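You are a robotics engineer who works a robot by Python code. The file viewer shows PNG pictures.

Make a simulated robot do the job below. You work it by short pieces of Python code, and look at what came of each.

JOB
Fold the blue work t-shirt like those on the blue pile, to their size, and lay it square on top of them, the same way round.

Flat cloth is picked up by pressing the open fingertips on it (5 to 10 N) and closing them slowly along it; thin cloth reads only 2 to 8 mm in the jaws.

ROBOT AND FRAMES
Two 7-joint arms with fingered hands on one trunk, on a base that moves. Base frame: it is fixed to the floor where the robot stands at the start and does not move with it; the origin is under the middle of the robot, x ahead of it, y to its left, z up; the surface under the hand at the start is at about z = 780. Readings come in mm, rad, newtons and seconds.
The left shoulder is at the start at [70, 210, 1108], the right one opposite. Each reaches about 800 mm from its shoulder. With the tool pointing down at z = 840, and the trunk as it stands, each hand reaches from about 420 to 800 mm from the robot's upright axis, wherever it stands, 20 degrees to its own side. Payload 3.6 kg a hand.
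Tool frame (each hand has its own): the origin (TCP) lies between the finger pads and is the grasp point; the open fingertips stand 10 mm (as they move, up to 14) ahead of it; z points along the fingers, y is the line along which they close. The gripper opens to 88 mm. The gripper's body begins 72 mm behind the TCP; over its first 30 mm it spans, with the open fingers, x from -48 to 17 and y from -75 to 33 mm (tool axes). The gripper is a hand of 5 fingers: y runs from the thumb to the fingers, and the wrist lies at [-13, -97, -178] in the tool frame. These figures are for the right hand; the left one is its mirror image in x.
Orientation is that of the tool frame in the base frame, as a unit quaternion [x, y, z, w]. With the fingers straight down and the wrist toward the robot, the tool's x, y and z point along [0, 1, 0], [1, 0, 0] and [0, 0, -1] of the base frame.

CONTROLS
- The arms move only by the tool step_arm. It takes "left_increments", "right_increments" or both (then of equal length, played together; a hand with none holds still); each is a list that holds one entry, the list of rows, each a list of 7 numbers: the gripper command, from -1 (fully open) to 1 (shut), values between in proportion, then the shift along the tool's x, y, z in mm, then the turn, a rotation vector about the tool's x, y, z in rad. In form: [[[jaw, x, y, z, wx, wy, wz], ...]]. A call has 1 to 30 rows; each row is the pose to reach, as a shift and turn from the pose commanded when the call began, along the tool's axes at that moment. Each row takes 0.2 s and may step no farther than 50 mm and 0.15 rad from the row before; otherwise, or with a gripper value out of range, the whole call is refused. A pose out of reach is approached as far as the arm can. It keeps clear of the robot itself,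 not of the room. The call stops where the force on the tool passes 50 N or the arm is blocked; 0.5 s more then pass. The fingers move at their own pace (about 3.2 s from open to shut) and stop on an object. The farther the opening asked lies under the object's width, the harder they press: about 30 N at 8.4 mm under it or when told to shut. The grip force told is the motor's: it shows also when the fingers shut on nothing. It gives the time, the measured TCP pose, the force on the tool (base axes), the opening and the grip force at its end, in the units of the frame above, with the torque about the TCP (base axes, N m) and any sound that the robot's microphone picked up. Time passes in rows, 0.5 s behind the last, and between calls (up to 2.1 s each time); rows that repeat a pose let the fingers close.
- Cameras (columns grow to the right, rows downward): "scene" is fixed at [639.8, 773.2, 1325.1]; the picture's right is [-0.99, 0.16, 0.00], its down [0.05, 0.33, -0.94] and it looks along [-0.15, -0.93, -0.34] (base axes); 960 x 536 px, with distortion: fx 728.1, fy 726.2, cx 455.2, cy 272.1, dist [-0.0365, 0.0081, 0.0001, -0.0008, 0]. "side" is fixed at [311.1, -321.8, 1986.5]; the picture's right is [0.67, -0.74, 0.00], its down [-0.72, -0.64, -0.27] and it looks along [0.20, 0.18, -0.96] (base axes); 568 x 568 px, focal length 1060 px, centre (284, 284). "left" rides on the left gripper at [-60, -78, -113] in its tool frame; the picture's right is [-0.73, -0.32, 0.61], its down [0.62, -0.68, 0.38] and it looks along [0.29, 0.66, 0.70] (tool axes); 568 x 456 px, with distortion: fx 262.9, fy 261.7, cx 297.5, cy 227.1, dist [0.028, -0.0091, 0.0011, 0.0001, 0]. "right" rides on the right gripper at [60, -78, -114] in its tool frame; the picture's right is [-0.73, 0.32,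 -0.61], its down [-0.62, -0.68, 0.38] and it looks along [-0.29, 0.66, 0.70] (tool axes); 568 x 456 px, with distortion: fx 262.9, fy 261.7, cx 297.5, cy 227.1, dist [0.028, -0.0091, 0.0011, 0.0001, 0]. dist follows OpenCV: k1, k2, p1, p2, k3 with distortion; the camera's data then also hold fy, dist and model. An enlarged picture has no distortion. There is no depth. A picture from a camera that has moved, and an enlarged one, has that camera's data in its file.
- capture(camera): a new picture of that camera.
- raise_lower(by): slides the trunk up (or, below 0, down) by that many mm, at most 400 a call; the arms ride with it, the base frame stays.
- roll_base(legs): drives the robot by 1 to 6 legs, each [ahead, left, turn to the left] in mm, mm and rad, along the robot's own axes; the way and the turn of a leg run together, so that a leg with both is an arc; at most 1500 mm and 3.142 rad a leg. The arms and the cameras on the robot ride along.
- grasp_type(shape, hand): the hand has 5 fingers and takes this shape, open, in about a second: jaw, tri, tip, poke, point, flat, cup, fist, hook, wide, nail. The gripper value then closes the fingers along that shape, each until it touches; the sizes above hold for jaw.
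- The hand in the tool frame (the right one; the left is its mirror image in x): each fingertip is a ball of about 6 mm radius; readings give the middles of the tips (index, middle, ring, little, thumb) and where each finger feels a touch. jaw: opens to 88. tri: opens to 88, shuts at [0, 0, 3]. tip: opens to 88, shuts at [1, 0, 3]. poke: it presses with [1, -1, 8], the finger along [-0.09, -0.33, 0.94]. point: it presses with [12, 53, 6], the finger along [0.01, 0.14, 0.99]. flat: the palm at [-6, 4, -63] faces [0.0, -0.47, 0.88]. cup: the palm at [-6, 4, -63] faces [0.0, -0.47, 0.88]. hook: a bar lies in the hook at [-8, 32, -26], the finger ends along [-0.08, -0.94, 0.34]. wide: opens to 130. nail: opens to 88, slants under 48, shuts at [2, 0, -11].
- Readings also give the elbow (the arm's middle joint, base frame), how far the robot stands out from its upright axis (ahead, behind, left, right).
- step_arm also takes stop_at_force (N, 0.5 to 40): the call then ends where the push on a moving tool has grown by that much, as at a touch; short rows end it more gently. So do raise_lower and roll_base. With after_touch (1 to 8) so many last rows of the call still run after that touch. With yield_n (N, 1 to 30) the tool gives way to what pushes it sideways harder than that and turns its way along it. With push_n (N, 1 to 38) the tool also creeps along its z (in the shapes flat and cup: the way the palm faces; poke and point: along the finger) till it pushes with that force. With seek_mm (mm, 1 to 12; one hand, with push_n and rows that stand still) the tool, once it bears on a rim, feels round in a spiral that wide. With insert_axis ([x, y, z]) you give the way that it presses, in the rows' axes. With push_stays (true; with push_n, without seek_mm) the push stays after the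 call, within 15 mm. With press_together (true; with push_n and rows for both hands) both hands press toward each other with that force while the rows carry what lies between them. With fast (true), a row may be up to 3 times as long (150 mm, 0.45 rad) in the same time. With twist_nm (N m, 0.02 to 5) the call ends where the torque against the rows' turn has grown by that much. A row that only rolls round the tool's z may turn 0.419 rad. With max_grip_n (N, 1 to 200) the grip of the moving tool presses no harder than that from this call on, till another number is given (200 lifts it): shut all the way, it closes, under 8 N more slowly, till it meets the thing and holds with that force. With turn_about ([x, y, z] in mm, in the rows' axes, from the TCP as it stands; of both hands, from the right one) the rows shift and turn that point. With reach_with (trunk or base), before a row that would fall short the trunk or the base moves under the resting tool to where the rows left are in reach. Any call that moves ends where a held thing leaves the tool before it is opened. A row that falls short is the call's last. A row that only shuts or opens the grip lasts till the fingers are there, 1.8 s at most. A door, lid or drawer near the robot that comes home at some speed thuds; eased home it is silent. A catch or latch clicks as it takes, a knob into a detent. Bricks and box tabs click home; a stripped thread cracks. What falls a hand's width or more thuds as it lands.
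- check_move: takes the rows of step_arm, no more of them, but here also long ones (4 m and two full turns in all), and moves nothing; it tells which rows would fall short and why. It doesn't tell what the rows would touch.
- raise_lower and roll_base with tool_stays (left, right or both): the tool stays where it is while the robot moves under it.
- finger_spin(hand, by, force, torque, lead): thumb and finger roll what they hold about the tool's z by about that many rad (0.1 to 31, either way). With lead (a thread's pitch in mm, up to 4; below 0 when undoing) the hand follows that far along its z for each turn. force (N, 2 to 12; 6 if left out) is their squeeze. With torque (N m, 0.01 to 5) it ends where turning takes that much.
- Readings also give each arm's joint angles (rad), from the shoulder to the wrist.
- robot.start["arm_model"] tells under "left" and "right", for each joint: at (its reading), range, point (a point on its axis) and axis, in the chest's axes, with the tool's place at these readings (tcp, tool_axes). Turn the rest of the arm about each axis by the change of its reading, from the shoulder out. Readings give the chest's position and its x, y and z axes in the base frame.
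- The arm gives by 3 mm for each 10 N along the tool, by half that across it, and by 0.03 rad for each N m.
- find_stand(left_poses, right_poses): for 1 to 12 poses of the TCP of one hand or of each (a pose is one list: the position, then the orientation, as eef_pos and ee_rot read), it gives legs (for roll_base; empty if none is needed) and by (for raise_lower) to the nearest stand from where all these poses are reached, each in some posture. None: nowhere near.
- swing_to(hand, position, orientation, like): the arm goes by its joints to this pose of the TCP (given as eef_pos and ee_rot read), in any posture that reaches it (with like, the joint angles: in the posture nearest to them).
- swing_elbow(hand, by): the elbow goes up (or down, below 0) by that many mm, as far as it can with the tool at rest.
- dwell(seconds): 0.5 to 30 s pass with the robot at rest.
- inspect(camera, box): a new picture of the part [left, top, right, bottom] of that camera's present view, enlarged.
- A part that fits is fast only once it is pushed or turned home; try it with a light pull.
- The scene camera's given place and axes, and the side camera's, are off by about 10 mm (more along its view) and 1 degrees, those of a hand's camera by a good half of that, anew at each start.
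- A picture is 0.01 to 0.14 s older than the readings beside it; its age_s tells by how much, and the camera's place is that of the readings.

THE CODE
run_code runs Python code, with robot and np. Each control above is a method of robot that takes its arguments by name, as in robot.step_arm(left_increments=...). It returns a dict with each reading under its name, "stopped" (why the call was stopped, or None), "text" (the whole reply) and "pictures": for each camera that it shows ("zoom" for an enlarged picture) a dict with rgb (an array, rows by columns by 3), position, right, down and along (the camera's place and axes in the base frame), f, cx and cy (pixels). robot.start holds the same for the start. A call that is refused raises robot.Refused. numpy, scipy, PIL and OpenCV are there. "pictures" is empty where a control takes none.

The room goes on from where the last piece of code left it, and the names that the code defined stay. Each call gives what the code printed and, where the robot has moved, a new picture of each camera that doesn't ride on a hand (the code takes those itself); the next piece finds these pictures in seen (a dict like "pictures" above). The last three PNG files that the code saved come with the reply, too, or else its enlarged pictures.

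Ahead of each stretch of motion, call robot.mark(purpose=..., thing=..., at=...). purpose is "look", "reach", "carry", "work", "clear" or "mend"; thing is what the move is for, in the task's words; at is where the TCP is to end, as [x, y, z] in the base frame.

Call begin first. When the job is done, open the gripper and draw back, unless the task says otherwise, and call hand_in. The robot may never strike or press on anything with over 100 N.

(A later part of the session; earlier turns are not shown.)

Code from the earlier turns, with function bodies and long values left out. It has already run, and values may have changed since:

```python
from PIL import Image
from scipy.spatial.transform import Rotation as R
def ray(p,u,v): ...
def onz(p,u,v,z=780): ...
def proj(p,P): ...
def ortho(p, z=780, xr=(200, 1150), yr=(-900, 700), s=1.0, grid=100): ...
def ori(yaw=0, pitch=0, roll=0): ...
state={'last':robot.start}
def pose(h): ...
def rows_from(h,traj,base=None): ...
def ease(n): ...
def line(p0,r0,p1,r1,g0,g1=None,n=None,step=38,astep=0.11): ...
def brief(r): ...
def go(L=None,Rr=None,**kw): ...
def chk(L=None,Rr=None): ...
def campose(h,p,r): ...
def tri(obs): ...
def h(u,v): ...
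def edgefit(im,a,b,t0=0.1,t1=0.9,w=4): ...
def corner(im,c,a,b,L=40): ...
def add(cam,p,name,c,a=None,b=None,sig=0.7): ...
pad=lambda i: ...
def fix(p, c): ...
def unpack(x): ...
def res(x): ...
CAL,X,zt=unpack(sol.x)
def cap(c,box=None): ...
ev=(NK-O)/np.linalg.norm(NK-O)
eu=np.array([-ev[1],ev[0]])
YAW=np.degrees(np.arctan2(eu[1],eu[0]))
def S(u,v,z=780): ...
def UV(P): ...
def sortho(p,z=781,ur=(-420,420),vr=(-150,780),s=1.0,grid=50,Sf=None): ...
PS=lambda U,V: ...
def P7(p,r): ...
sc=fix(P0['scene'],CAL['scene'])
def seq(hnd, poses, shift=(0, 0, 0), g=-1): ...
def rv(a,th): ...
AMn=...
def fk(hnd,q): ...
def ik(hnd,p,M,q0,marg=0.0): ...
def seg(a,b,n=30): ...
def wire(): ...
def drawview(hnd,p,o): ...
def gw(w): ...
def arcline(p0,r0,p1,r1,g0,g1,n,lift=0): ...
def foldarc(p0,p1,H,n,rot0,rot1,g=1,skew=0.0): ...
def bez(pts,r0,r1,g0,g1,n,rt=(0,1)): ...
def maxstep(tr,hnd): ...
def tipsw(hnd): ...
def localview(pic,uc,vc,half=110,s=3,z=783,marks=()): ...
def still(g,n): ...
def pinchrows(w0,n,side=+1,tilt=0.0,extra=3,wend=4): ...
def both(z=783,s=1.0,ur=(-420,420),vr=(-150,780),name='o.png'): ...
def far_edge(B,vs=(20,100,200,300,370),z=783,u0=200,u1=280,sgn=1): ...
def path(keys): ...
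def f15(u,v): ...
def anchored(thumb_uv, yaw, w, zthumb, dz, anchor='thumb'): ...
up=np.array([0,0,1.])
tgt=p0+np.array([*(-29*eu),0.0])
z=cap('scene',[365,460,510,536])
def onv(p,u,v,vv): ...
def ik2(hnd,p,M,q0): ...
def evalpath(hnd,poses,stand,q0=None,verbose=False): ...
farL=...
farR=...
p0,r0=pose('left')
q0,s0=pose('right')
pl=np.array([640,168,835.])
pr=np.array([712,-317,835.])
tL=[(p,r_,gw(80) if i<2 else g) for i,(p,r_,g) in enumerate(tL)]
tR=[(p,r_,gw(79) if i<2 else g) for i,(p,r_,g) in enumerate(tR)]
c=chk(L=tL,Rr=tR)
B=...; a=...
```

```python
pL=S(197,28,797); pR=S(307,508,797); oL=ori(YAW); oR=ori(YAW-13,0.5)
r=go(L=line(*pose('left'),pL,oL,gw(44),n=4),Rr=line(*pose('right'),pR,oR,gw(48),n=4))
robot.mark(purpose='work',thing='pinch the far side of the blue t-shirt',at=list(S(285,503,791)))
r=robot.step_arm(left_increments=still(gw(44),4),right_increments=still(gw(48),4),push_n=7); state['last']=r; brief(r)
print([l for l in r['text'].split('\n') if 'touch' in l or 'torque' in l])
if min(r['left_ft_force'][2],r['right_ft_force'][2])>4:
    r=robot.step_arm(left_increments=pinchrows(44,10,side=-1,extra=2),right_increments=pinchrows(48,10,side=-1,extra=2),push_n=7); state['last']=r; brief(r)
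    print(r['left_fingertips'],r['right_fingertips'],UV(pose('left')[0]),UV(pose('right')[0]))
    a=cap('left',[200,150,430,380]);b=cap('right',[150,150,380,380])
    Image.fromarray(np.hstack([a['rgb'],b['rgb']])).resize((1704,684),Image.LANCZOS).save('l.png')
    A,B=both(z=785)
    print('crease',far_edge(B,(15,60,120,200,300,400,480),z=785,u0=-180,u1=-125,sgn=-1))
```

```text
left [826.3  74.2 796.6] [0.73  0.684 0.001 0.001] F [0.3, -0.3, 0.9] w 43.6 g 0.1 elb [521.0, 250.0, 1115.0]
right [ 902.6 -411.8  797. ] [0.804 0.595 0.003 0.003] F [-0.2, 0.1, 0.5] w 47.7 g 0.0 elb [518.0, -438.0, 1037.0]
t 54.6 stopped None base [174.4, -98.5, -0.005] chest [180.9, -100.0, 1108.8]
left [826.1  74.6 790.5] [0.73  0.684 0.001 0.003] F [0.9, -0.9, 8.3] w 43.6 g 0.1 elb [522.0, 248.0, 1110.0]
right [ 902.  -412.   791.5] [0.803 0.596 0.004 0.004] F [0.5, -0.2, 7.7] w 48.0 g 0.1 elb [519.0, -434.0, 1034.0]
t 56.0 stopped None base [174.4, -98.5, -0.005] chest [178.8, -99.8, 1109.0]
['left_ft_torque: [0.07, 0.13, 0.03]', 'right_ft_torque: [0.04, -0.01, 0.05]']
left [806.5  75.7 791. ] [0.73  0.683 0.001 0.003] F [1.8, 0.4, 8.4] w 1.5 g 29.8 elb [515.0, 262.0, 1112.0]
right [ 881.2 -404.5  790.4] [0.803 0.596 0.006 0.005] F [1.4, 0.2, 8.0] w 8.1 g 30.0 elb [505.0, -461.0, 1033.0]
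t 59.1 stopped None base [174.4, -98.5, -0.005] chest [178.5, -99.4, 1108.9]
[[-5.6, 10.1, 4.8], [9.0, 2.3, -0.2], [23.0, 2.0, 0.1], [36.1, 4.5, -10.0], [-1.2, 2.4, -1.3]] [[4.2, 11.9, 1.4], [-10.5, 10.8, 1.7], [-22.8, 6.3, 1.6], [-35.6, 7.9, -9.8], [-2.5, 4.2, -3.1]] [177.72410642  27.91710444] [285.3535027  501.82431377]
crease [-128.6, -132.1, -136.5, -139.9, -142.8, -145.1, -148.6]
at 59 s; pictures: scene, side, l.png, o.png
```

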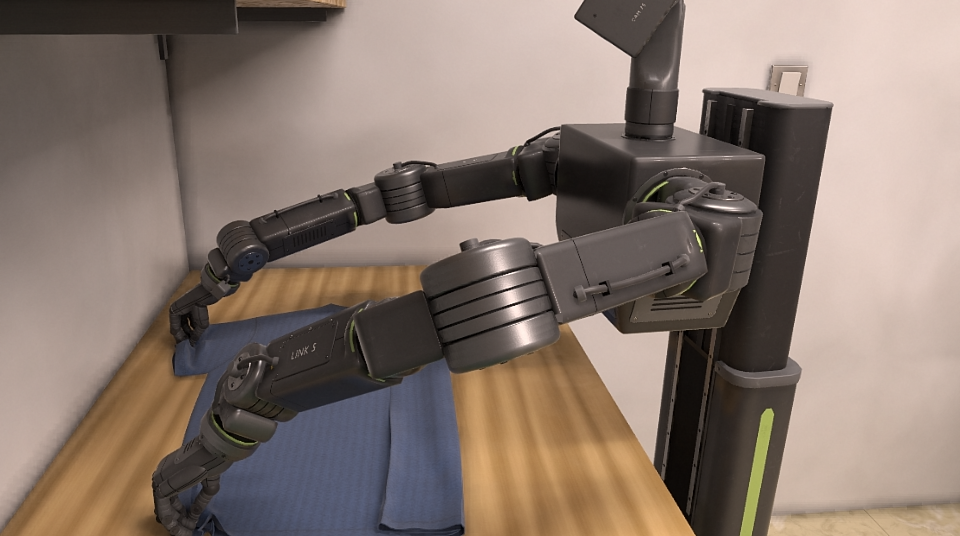

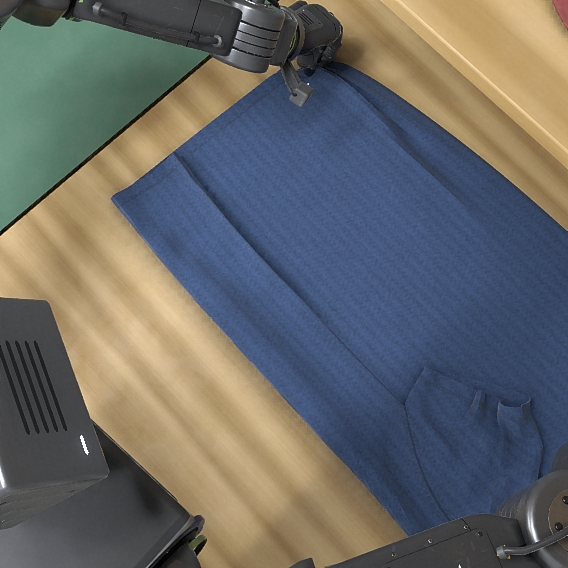

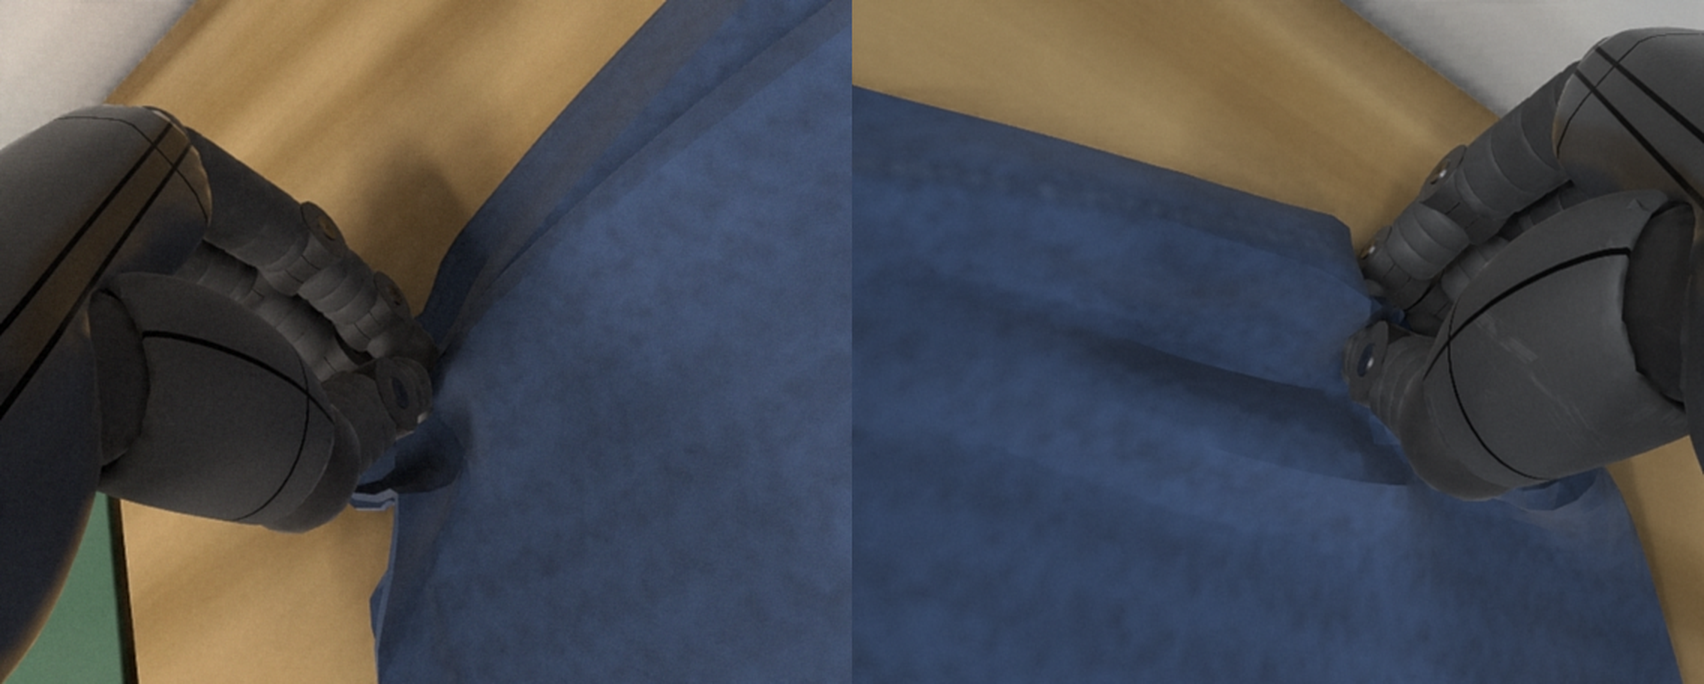

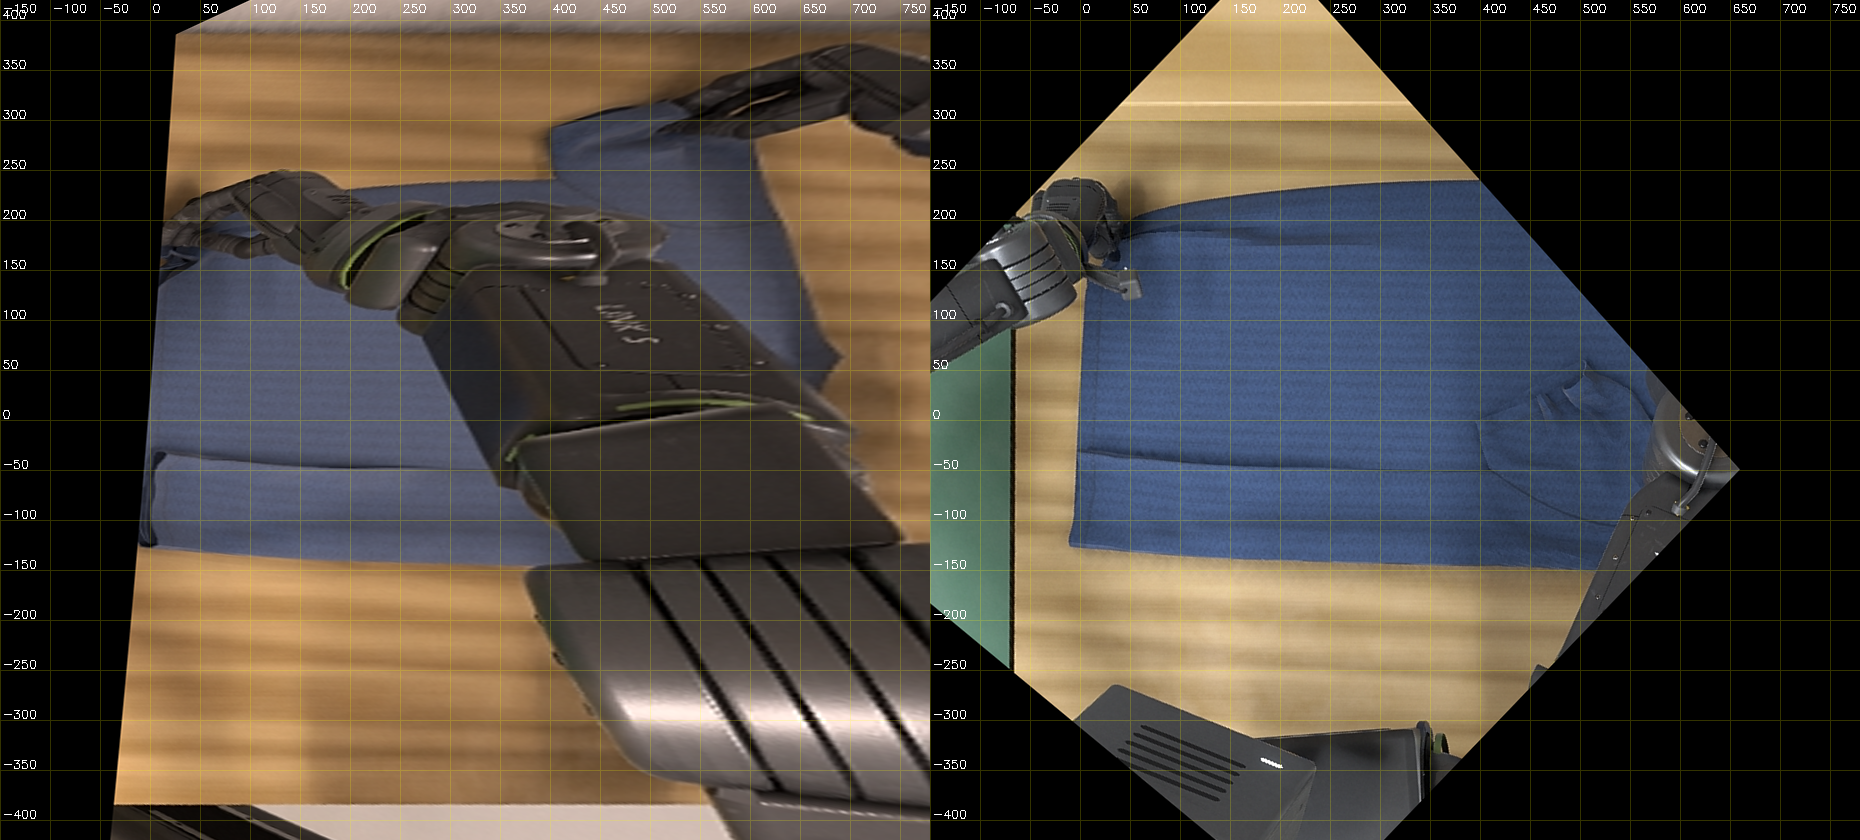

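```python
z=cap('scene',[130,465,260,536]); Image.fromarray(z['rgb']).save('z2.png')
z=cap('left',[270,230,350,330]); z2=cap('side',[270,10,380,120])
Image.fromarray(np.hstack([np.pad(z['rgb'],((0,568-453),(0,0),(0,0))),z2['rgb']])).resize((1704,852),Image.LANCZOS).save('z3.png')
print(state['last']['text'])
```

```text
time_s: 59.1
left_eef_pos: [806.5, 75.7, 791.0]
left_ee_rot: [0.73, 0.683, 0.001, 0.003]
left_ft_force: [1.8, 0.4, 8.4]
left_mean force: [2.13, -0.2, 7.92]
left_ft_torque: [0.0, 0.01, 0.02]
left_width: 1.5
left_gripper_force: 29.8
left_shape: jaw
left_fingertips: [[-5.6, 10.1, 4.8], [9.0, 2.3, -0.2], [23.0, 2.0, 0.1], [36.1, 4.5, -10.0], [-1.2, 2.4, -1.3]]
left_joint angles: [1.641, 0.592, -2.143, 1.47, 0.969, -0.679, 1.255]
left_elbow: [515.0, 262.0, 1112.0]
right_eef_pos: [881.2, -404.5, 790.4]
right_ee_rot: [0.803, 0.596, 0.006, 0.005]
right_ft_force: [1.4, 0.2, 8.0]
right_mean force: [1.3, 0.05, 7.9]
right_ft_torque: [0.06, -0.16, 0.07]
right_width: 8.1
right_gripper_force: 30.0
right_shape: jaw
right_fingertips: [[4.2, 11.9, 1.4], [-10.5, 10.8, 1.7], [-22.8, 6.3, 1.6], [-35.6, 7.9, -9.8], [-2.5, 4.2, -3.1]]
right_joint angles: [1.278, 0.609, -1.494, 0.96, 0.916, -0.869, 0.89]
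right_elbow: [505.0, -461.0, 1033.0]
left joints allow a turn about the tool's z of: [0.349, -1.571]
right joints allow a turn about the tool's z of: [0.873, -0.873]
trunk travel left (down, up): [-645.0, 295.0]
robot x, y, heading: [174.4, -98.5, -0.005]
stands out: [740.0, 270.0, 440.0, 420.0]
chest position: [178.5, -99.4, 1108.9]
chest axes: [[1.0, 0.0014, -0.0016], [-0.0014, 1.0, -0.0003], [0.0016, 0.0003, 1.0]]
at 59 s; pictures: z2.png, z3.png
```

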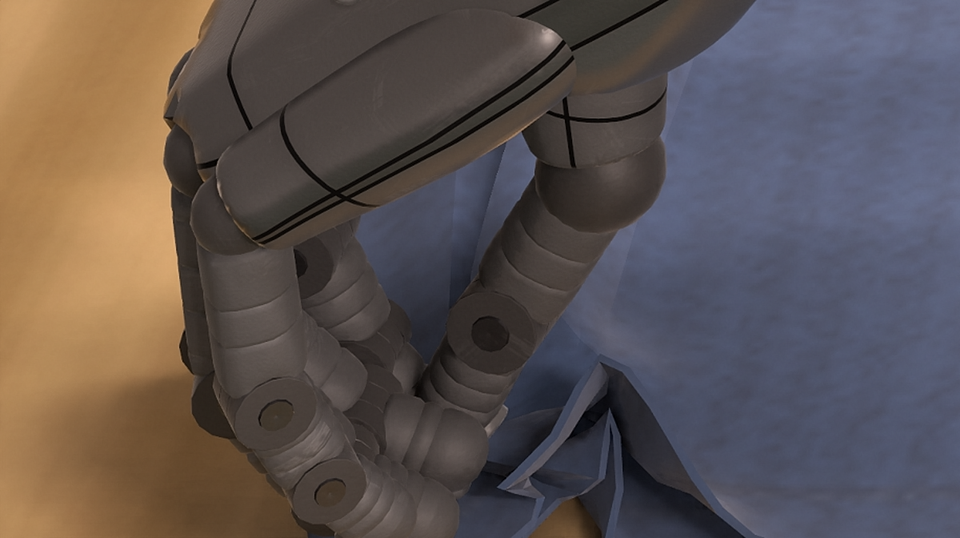

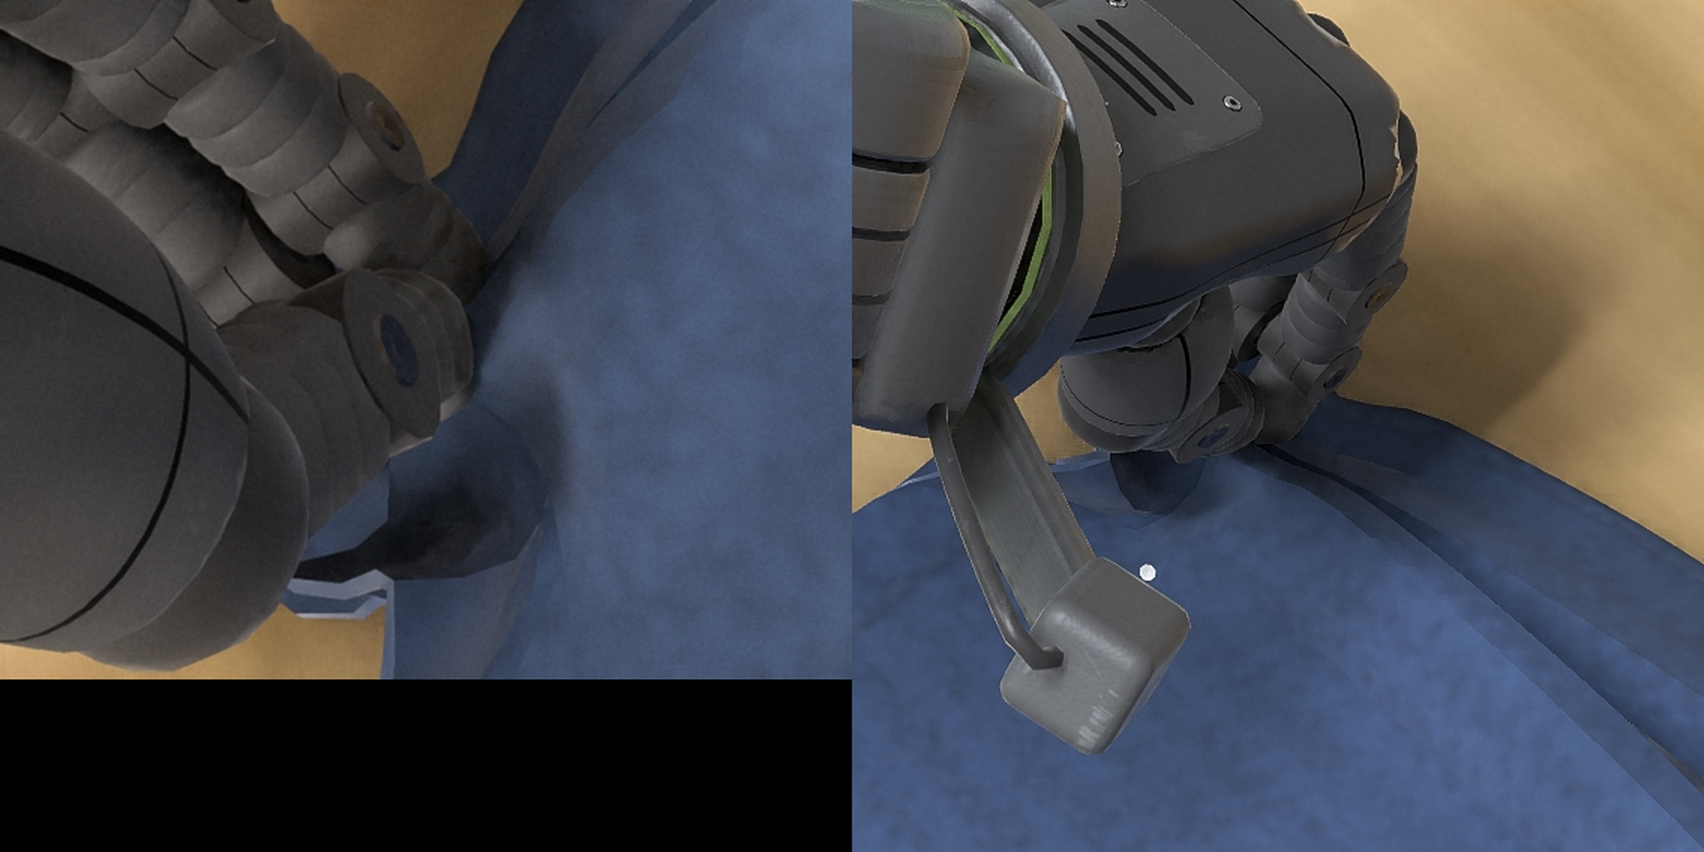

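```python
p0,r0=pose('left'); q0,s0=pose('right')
tL=bez([p0,p0+up*12,S(170,28,816)],r0,ori(YAW),1,1,4); tR=bez([q0,q0+up*25,S(268,502,838)],s0,ori(YAW-11),1,1,4)
robot.mark(purpose='work',thing='fold the far side of the blue t-shirt in',at=list(S(-10,502,805)))
r=go(L=tL,Rr=tR); print(r['left_fingertips'],r['right_fingertips'])
z=cap('scene',[130,445,290,536]); Image.fromarray(z['rgb']).save('z2.png')
a=cap('left',[200,150,430,380]);b=cap('right',[150,150,380,380])
Image.fromarray(np.hstack([a['rgb'],b['rgb']])).resize((1704,684),Image.LANCZOS).save('l.png')
```

```text
left [798.7  76.2 811. ] [ 0.73   0.684  0.    -0.001] F [0.3, 0.3, -0.1] w 0.0 g 24.9 elb [508.0, 272.0, 1124.0]
right [ 864.  -405.   833.6] [ 0.794  0.607 -0.003 -0.003] F [-0.4, -0.4, -1.0] w 4.4 g 30.1 elb [492.0, -489.0, 1053.0]
t 60.5 stopped stopped in row 4 (left hand): the held thing left the tool; the commanded pose is now the measured one base [174.4, -98.5, -0.005] chest [180.7, -100.0, 1108.7]
[[-5.3, 3.3, 1.7], [9.3, -4.8, -2.0], [22.5, -0.7, -0.4], [36.9, 1.0, -9.8], [0.4, 10.8, -4.4]] [[7.1, 9.7, 3.1], [-11.3, 10.0, 3.1], [-22.5, 5.0, 1.0], [-36.5, 6.8, -10.1], [-0.9, 4.6, -2.4]]
at 61 s; pictures: scene, side, z2.png, l.png
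```

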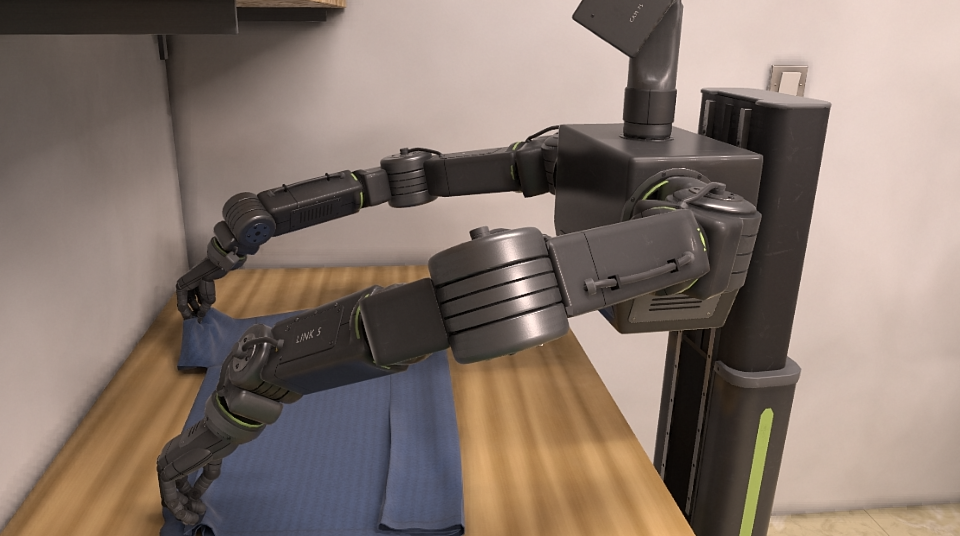

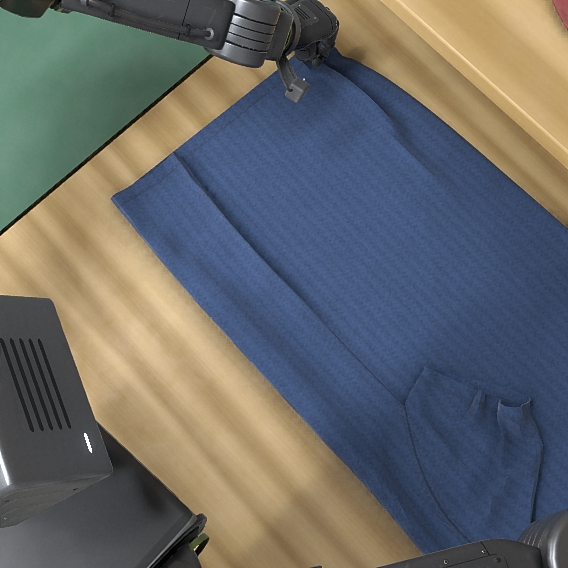

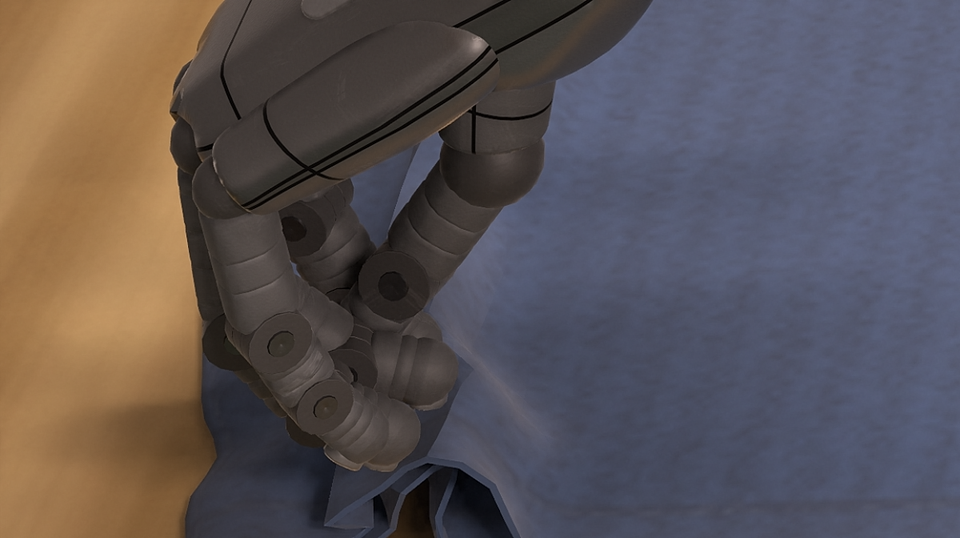

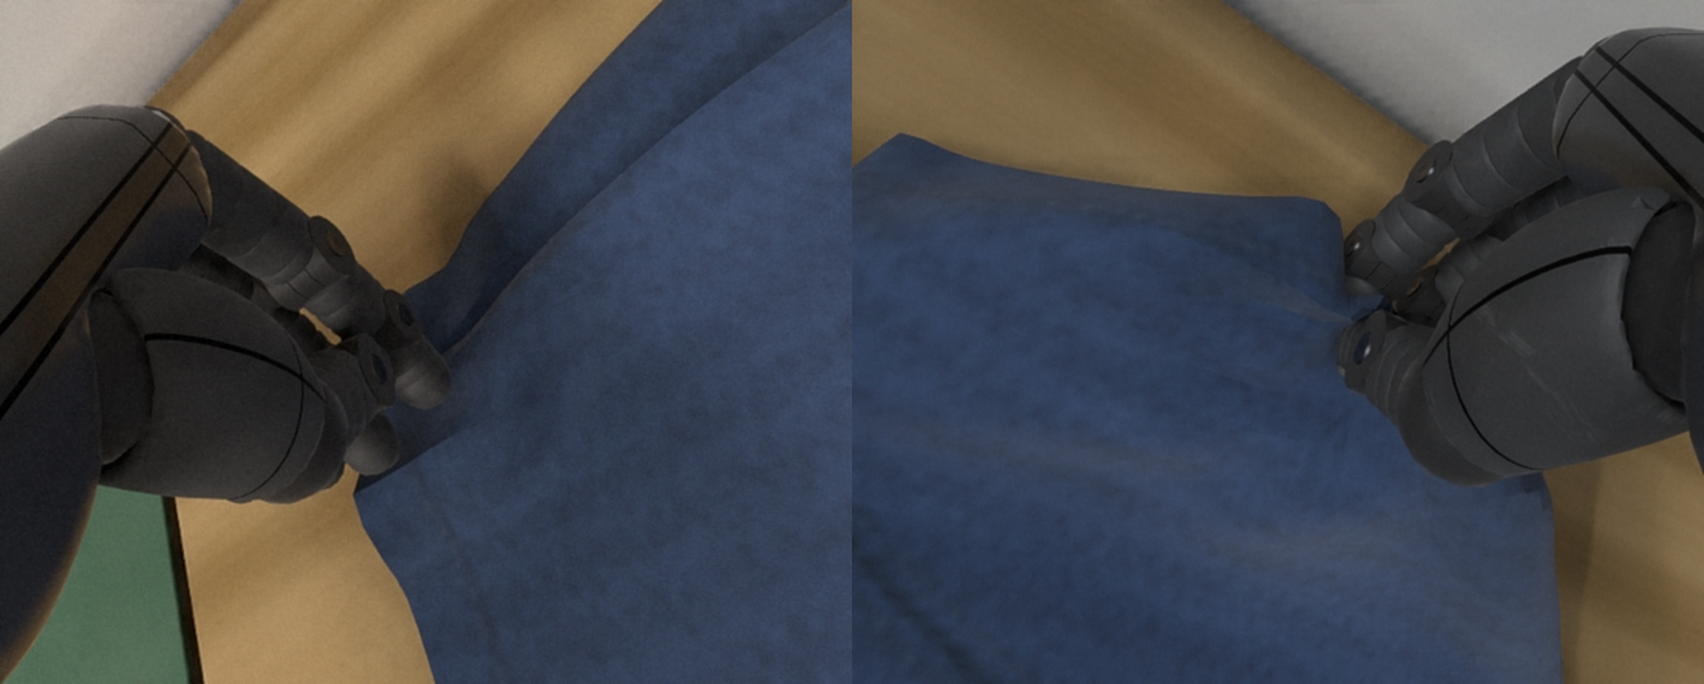

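```python
a=cap('left'); zz=cap('side',[250,0,420,170])
Image.fromarray(np.hstack([localview(a,170,50,half=90,s=4,marks=tipsw('left'),z=786),localview(zz,170,50,half=90,s=4,marks=tipsw('left'),z=786)])).save('o.png')
for nm,(u,v) in dict(ridge=(430,458),foot=(520,535),outer=(190,520),cornerfold=(325,523),edge=(213,455)).items():
    Pp=onv(z,u,v,8); print(nm,UV(Pp).round(),Pp[2].round(1))
```

```text
ridge [161.   8.] 803.3
foot [147.   8.] 784.5
outer [207.   8.] 792.1
cornerfold [182.   8.] 789.7
edge [201.   8.] 806.6
at 61 s; pictures: o.png
```

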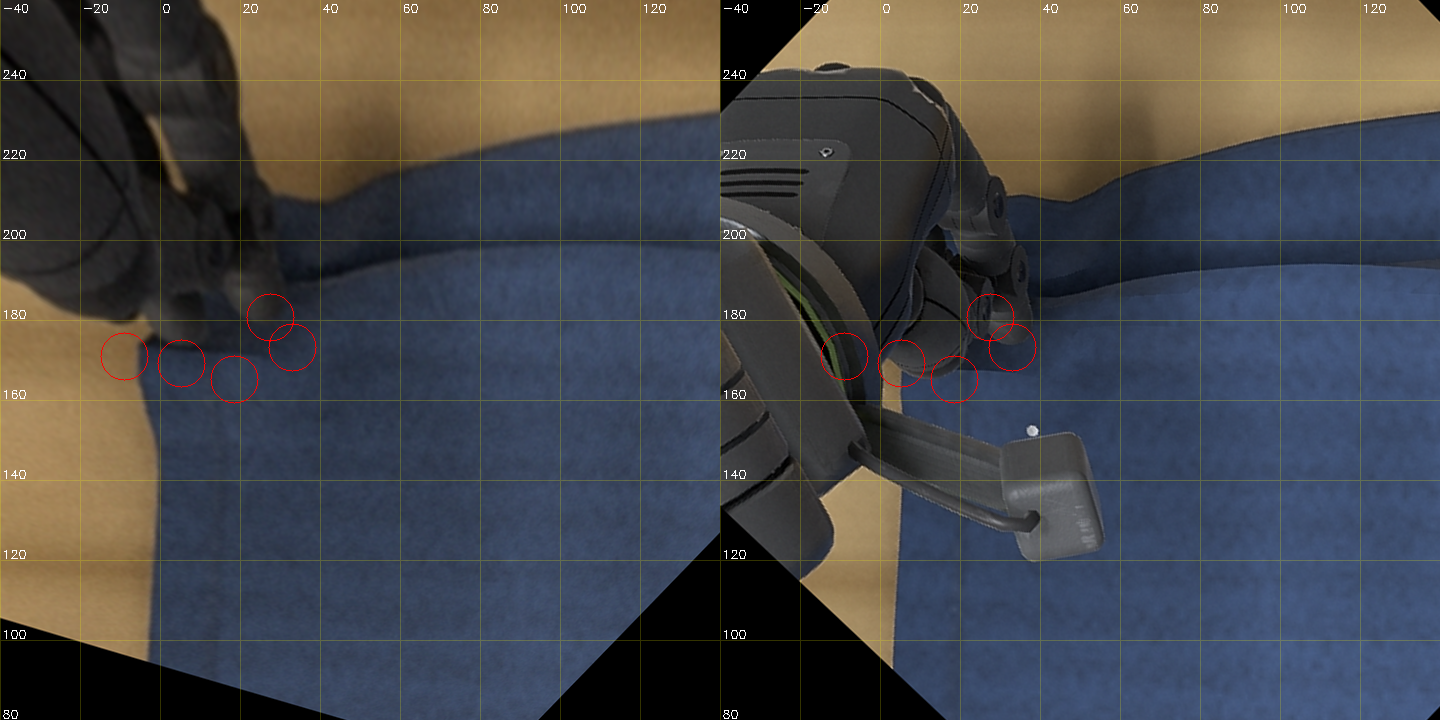

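```python
p0,r0=pose('left')
def fing(u,v,zf,dz,w=56): return anchored((u,v),YAW,w,zf,dz,anchor='fingers')
k1=fing(197,30,806,16); k2=fing(197,30,783,16); k3=fing(243,30,783,14); k4=fing(243,30,782.5,0)
tL=path([(p0,r0,gw(0),0),(p0+np.array([-3,0,10.]),ori(YAW,-6),gw(25),4),(*k1,gw(56),6),(*k2,gw(56),4),(*k3,gw(56),7)])
print(maxstep(tL,'left'))
c=chk(L=tL)
if 'every row' in c['text']:
    robot.mark(purpose='mend',thing='far hem corner of the blue t-shirt',at=list(k4[0]))
    r=go(L=tL); print([UV(t).round() for t in tipsw('left')],tipsw('left')[:,2].round(1))
    a=cap('left'); zz=cap('side',[250,0,420,170])
    Image.fromarray(np.hstack([localview(a,190,50,half=90,s=4,marks=tipsw('left'),z=785),localview(zz,190,50,half=90,s=4,marks=tipsw('left'),z=785)])).save('o.png')
    z=cap('scene',[100,445,260,536]); Image.fromarray(z['rgb']).save('z2.png')
```

```text
(np.float64(6.5), 0.026)
every row is in reach
left fingertips at the last pose, as now bent (base frame): [[842.0, 66.0, 796.0], [836.0, 81.0, 802.0], [842.0, 94.0, 799.0], [847.0, 107.0, 808.0], [849.0, 71.0, 801.0]]
left [838.5  71.  799.1] [ 0.728  0.677 -0.072 -0.075] F [-0.8, 0.1, 0.8] w 55.9 g 0.2 elb [536.0, 215.0, 1101.0]
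right [ 863.8 -405.1  833.7] [ 0.794  0.607 -0.003 -0.003] F [-1.0, -0.6, -0.6] w 4.4 g 29.7 elb [491.0, -489.0, 1052.0]
t 65.6 stopped None base [174.4, -98.5, -0.005] chest [180.8, -100.3, 1107.1]
[array([242.,  36.]), array([243.,  22.]), array([243.,   7.]), array([244.,  -4.]), array([175.,  31.])] [789.1 788.9 792.1 802.3 803.7]
at 66 s; pictures: scene, side, o.png, z2.png
```

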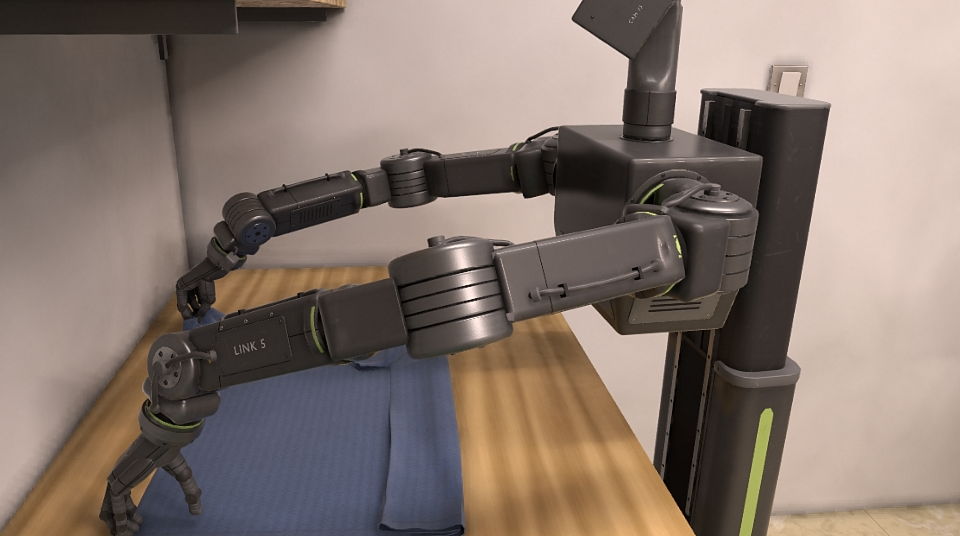

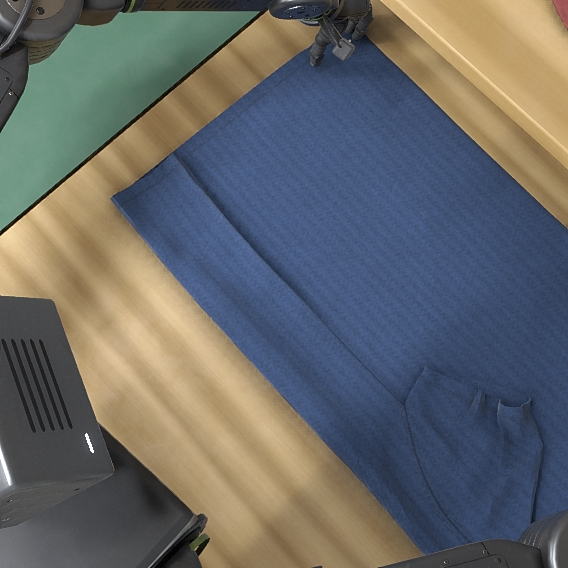

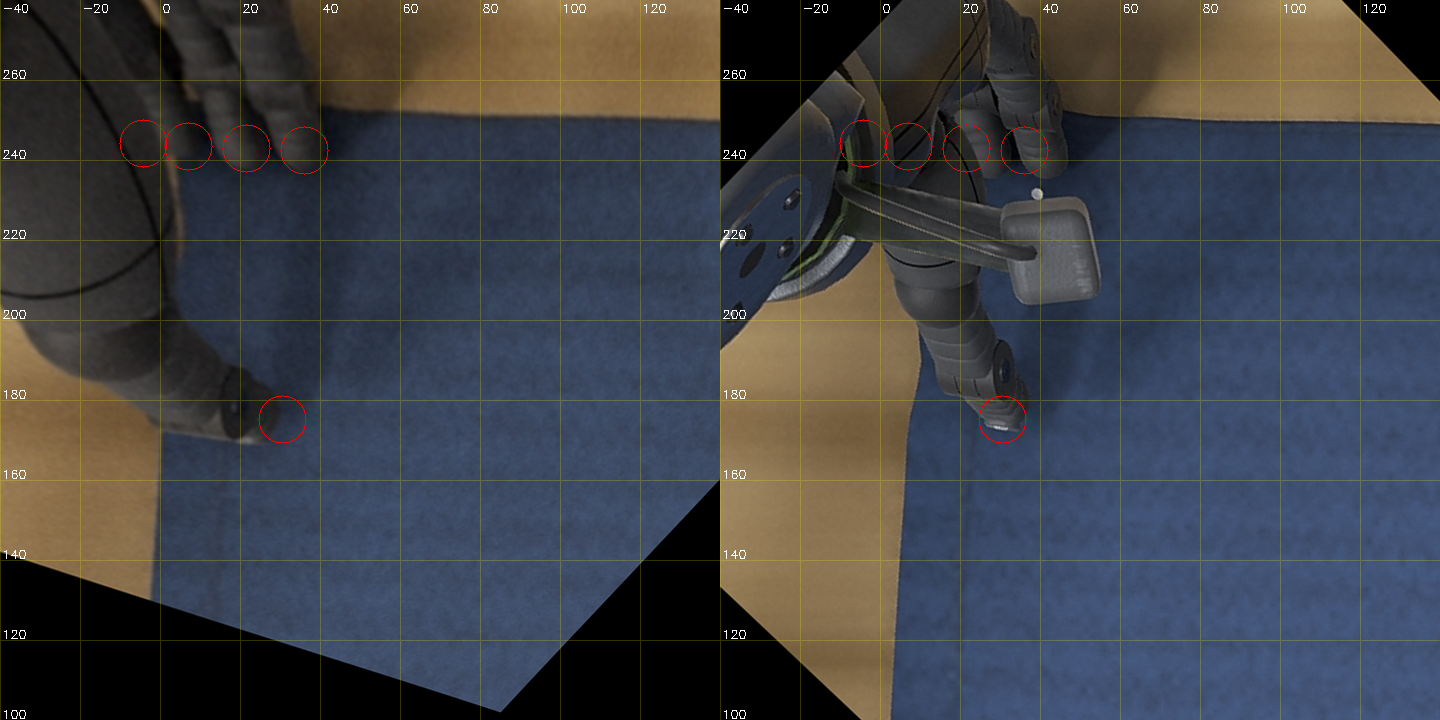

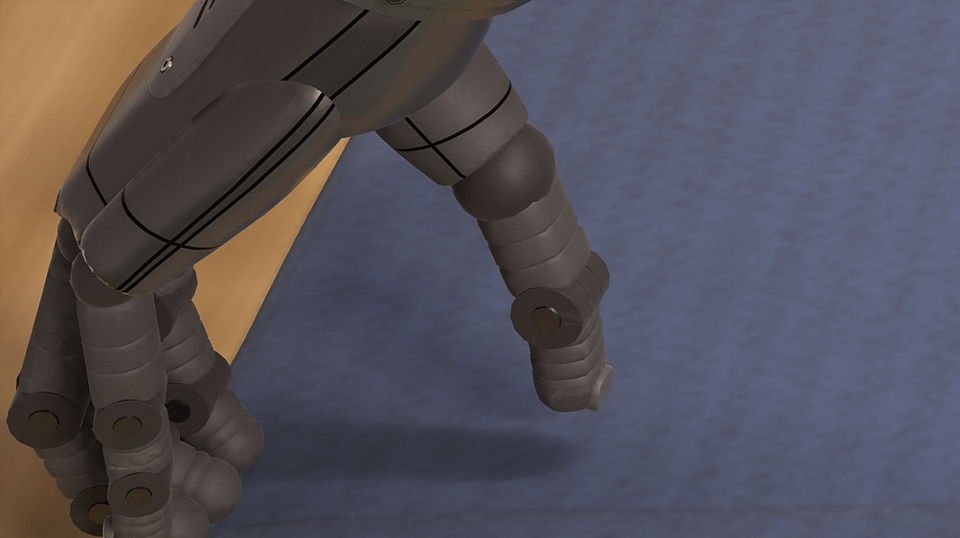

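```python
def pinchrows2(w0,side=+1,more=0.0,dw=4.6,wlast=15,extra=2):
    n=int(round((w0-wlast)/dw)); ws=list(np.linspace(w0,wlast,n+1)[1:]); tot=(w0-5)/2+more; rows=[]
    for w in ws: rows.append([gw(w),0,side*tot*(w0-w)/(w0-5),0,0,0,0])
    for w in (10,5): rows.append([1.0,0,side*tot*(w0-w)/(w0-5),0,0,0,0])
    return [rows+[rows[-1]]*extra]
k4=fing(242,31,782.5,-0.5)
r=go(L=line(*pose('left'),*k4,gw(56),n=3))
r=robot.step_arm(left_increments=still(gw(56),3),push_n=7,max_grip_n=15); state['last']=r; brief(r)
print([l for l in r['text'].split('\n') if 'touch' in l or 'torque' in l])
r=robot.step_arm(left_increments=pinchrows2(56,side=-1,more=6),push_n=7); state['last']=r; brief(r)
print(r['left_fingertips'],UV(pose('left')[0]))
a=cap('left',[230,190,400,360]); zz=cap('side',[250,0,420,170])
Image.fromarray(np.hstack([np.pad(a['rgb'],((0,568-453),(0,0),(0,0))),zz['rgb']])).resize((1704,852),Image.LANCZOS).save('z3.png')
z=cap('scene',[130,465,260,536]); Image.fromarray(z['rgb']).save('z2.png')
B=cap('side');print('crease',far_edge(B,(15,60,120,200,300,400,480),z=785,u0=-180,u1=-110,sgn=-1))
```

```text
left [836.9  71.1 791.3] [0.729 0.685 0.004 0.003] F [0.4, 0.0, 1.2] w 56.1 g 0.1 elb [525.0, 241.0, 1106.0]
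right [ 863.8 -405.   833.7] [ 0.794  0.607 -0.003 -0.003] F [-0.8, -0.7, -0.6] w 4.4 g 30.2 elb [492.0, -489.1, 1052.0]
t 66.9 stopped None base [174.4, -98.5, -0.005] chest [180.6, -100.2, 1107.1]
left [837.   71.  790.6] [0.729 0.685 0.004 0.003] F [0.2, 0.6, 4.9] w 56.1 g 0.0 elb [526.0, 241.0, 1105.0]
right [ 863.3 -405.1  834. ] [ 0.794  0.607 -0.003 -0.003] F [-0.8, -0.8, -0.9] w 4.4 g 30.0 elb [492.0, -489.1, 1052.0]
t 67.6 stopped None base [174.4, -98.5, -0.005] chest [180.0, -100.3, 1107.2]
['left_ft_torque: [0.02, 0.09, -0.01]', 'right_ft_torque: [0.1, -0.16, 0.05]']
left [806.8  72.9 790. ] [0.728 0.685 0.005 0.006] F [2.5, -0.8, 8.1] w 12.8 g 15.3 elb [514.0, 264.0, 1108.0]
right [ 863.4 -405.   833.8] [ 0.794  0.607 -0.003 -0.003] F [-1.6, 0.1, -0.1] w 4.4 g 30.5 elb [492.0, -488.0, 1052.0]
t 70.6 stopped None base [174.4, -98.5, -0.005] chest [179.8, -100.3, 1107.1]
[[-4.8, 14.6, 2.9], [9.9, 11.9, 1.7], [22.5, 8.7, 0.7], [36.6, 10.7, -9.1], [-2.4, -0.7, -1.5]] [178.21643714  30.68975848]
crease [-117.0, -121.2, -127.0, -132.0, -137.1, -141.2, -146.4]
at 71 s; pictures: scene, side, z3.png, z2.png
```

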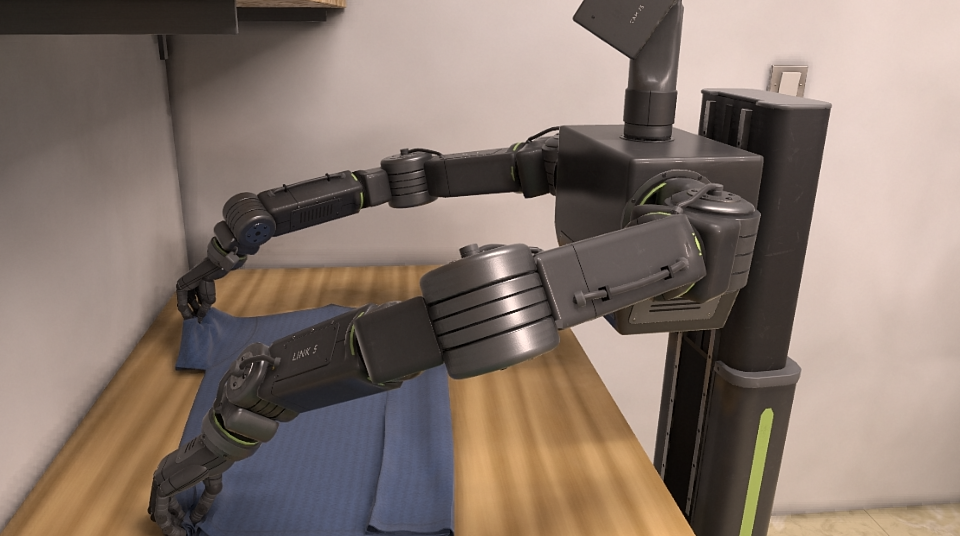

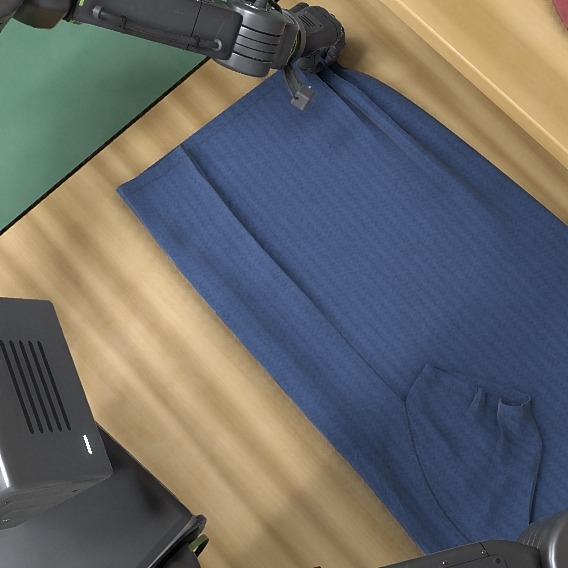

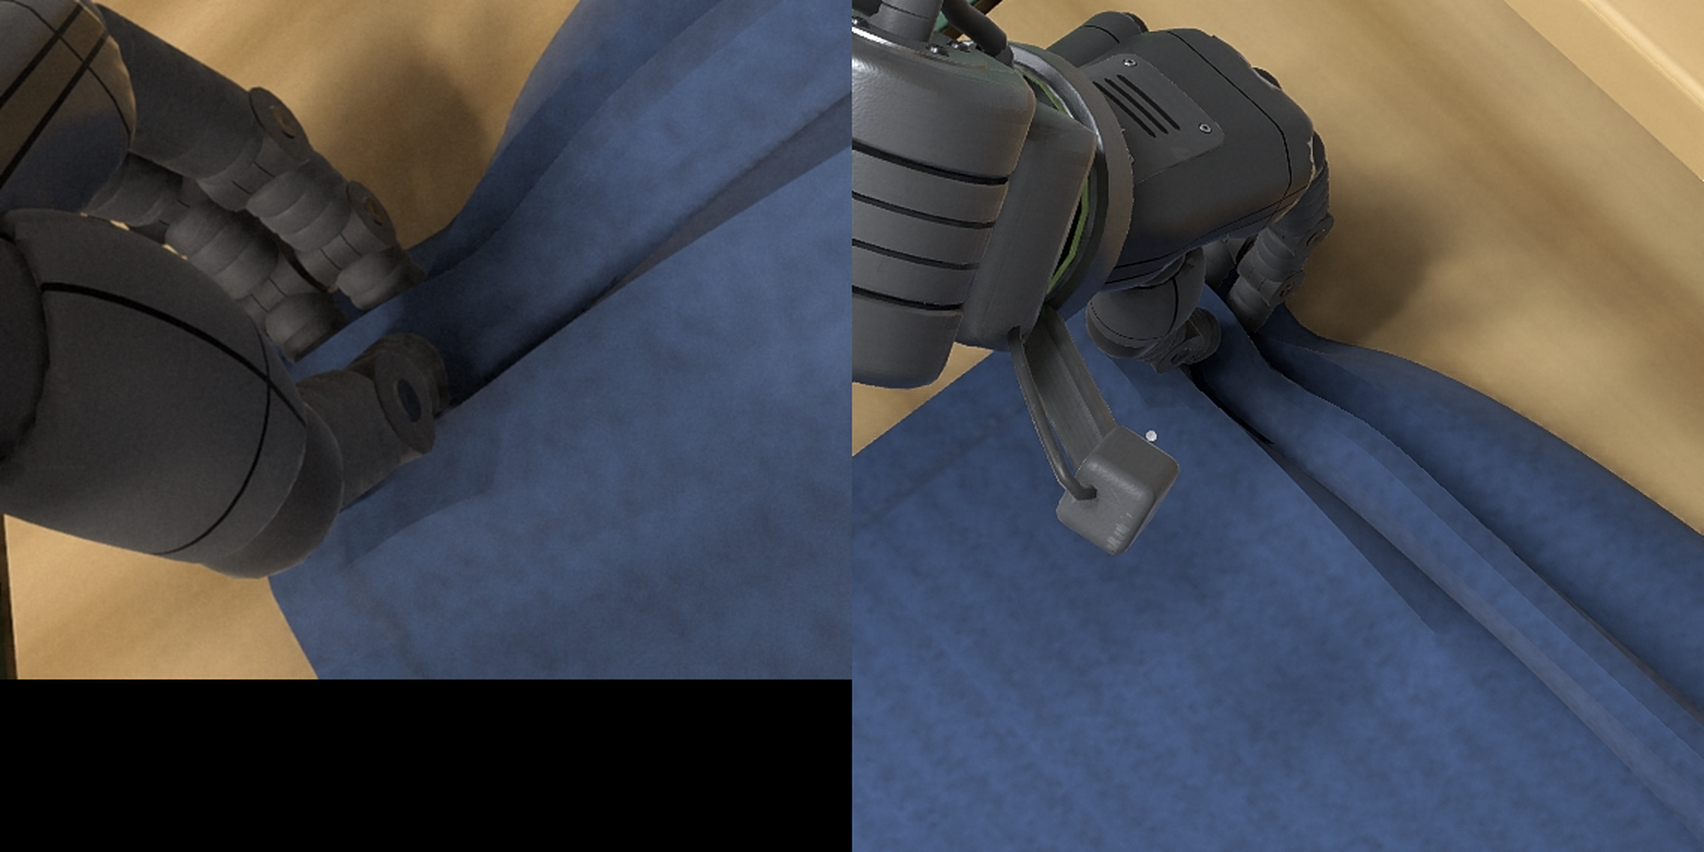

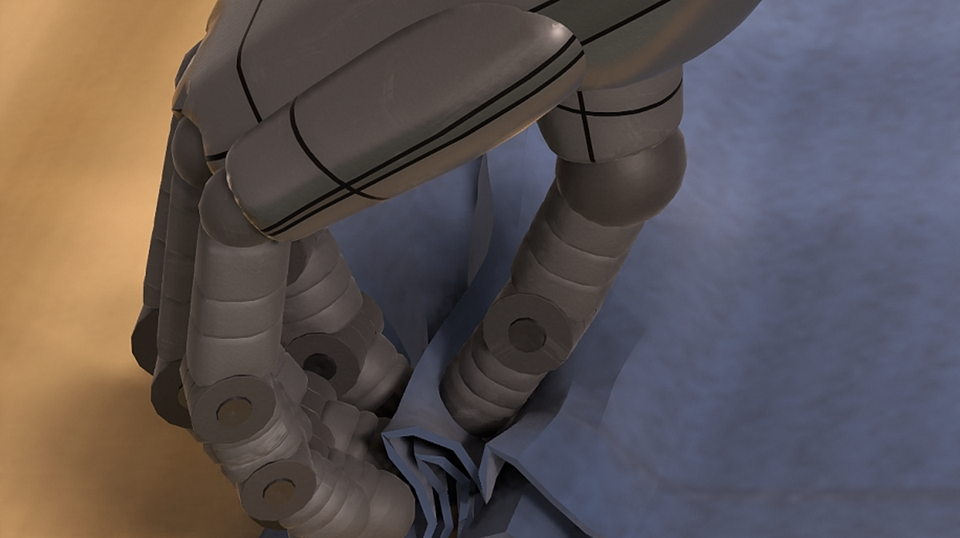

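```python
n=15
p0,r0=pose('left'); q0,s0=pose('right')
fL=foldarc(p0,S(128,27,805),26,n,r0,ori(YAW-5,0),skew=0.2)
e=S(-18,486,815)
fR=bez([q0,S(235,499,935),S(50,489,925),e],s0,ori(YAW+7,0),1,1,n)
print(maxstep(fL,'left'),maxstep(fR,'right'),[round(float(np.hypot(UV(p)[0]-131,p[2]-790))) for p,_,_ in fR])
c=chk(L=fL,Rr=fR)
if 'every row' in c['text']:
    robot.mark(purpose='work',thing='fold the far side of the blue t-shirt in',at=list(e))
    r=go(L=fL,Rr=fR)
    A,B=both(z=787)
    vs=(15,60,120,200,300,400,480)
    print('near',far_edge(B,vs,z=786,u0=-180,u1=-100,sgn=-1),'far',far_edge(B,vs,z=790,u0=110,u1=200))
    a=cap('left');b=cap('right')
    Image.fromarray(np.hstack([a['rgb'],b['rgb']])).resize((1704,684),Image.LANCZOS).save('l.png')
```

```text
(np.float64(7.0), 0.008) (np.float64(30.0), 0.027) [143, 142, 139, 135, 129, 122, 116, 112, 112, 116, 122, 130, 138, 145, 151]
every row is in reach
left fingertips at the last pose, as now bent (base frame): [[769.0, 73.0, 799.0], [769.0, 88.0, 800.0], [768.0, 102.0, 802.0], [773.0, 114.0, 812.0], [754.0, 79.0, 803.0]]
right fingertips at the last pose, as now bent (base frame): [[591.0, -360.0, 812.0], [591.0, -377.0, 812.0], [587.0, -391.0, 814.0], [588.0, -404.0, 825.0], [586.0, -368.0, 818.0]]
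left [755.8  79.9 802.2] [ 0.762  0.648 -0.001 -0.005] F [0.1, 0.0, 1.3] w 12.1 g 15.8 elb [490.0, 299.0, 1122.0]
right [ 580.6 -368.4  814.7] [ 0.688  0.725 -0.002  0.001] F [-0.6, 0.3, 0.7] w 4.4 g 30.3 elb [313.0, -609.0, 1076.0]
t 74.9 stopped None base [174.4, -98.5, -0.005] chest [179.3, -100.3, 1108.2]
near [-117.1, -121.3, -127.2, -132.1, -137.2, -141.2, -146.6] far [186.8, 149.9, 147.6, 148.1, 145.7, 138.0, 133.9]
at 75 s; pictures: scene, side, o.png, l.png
```

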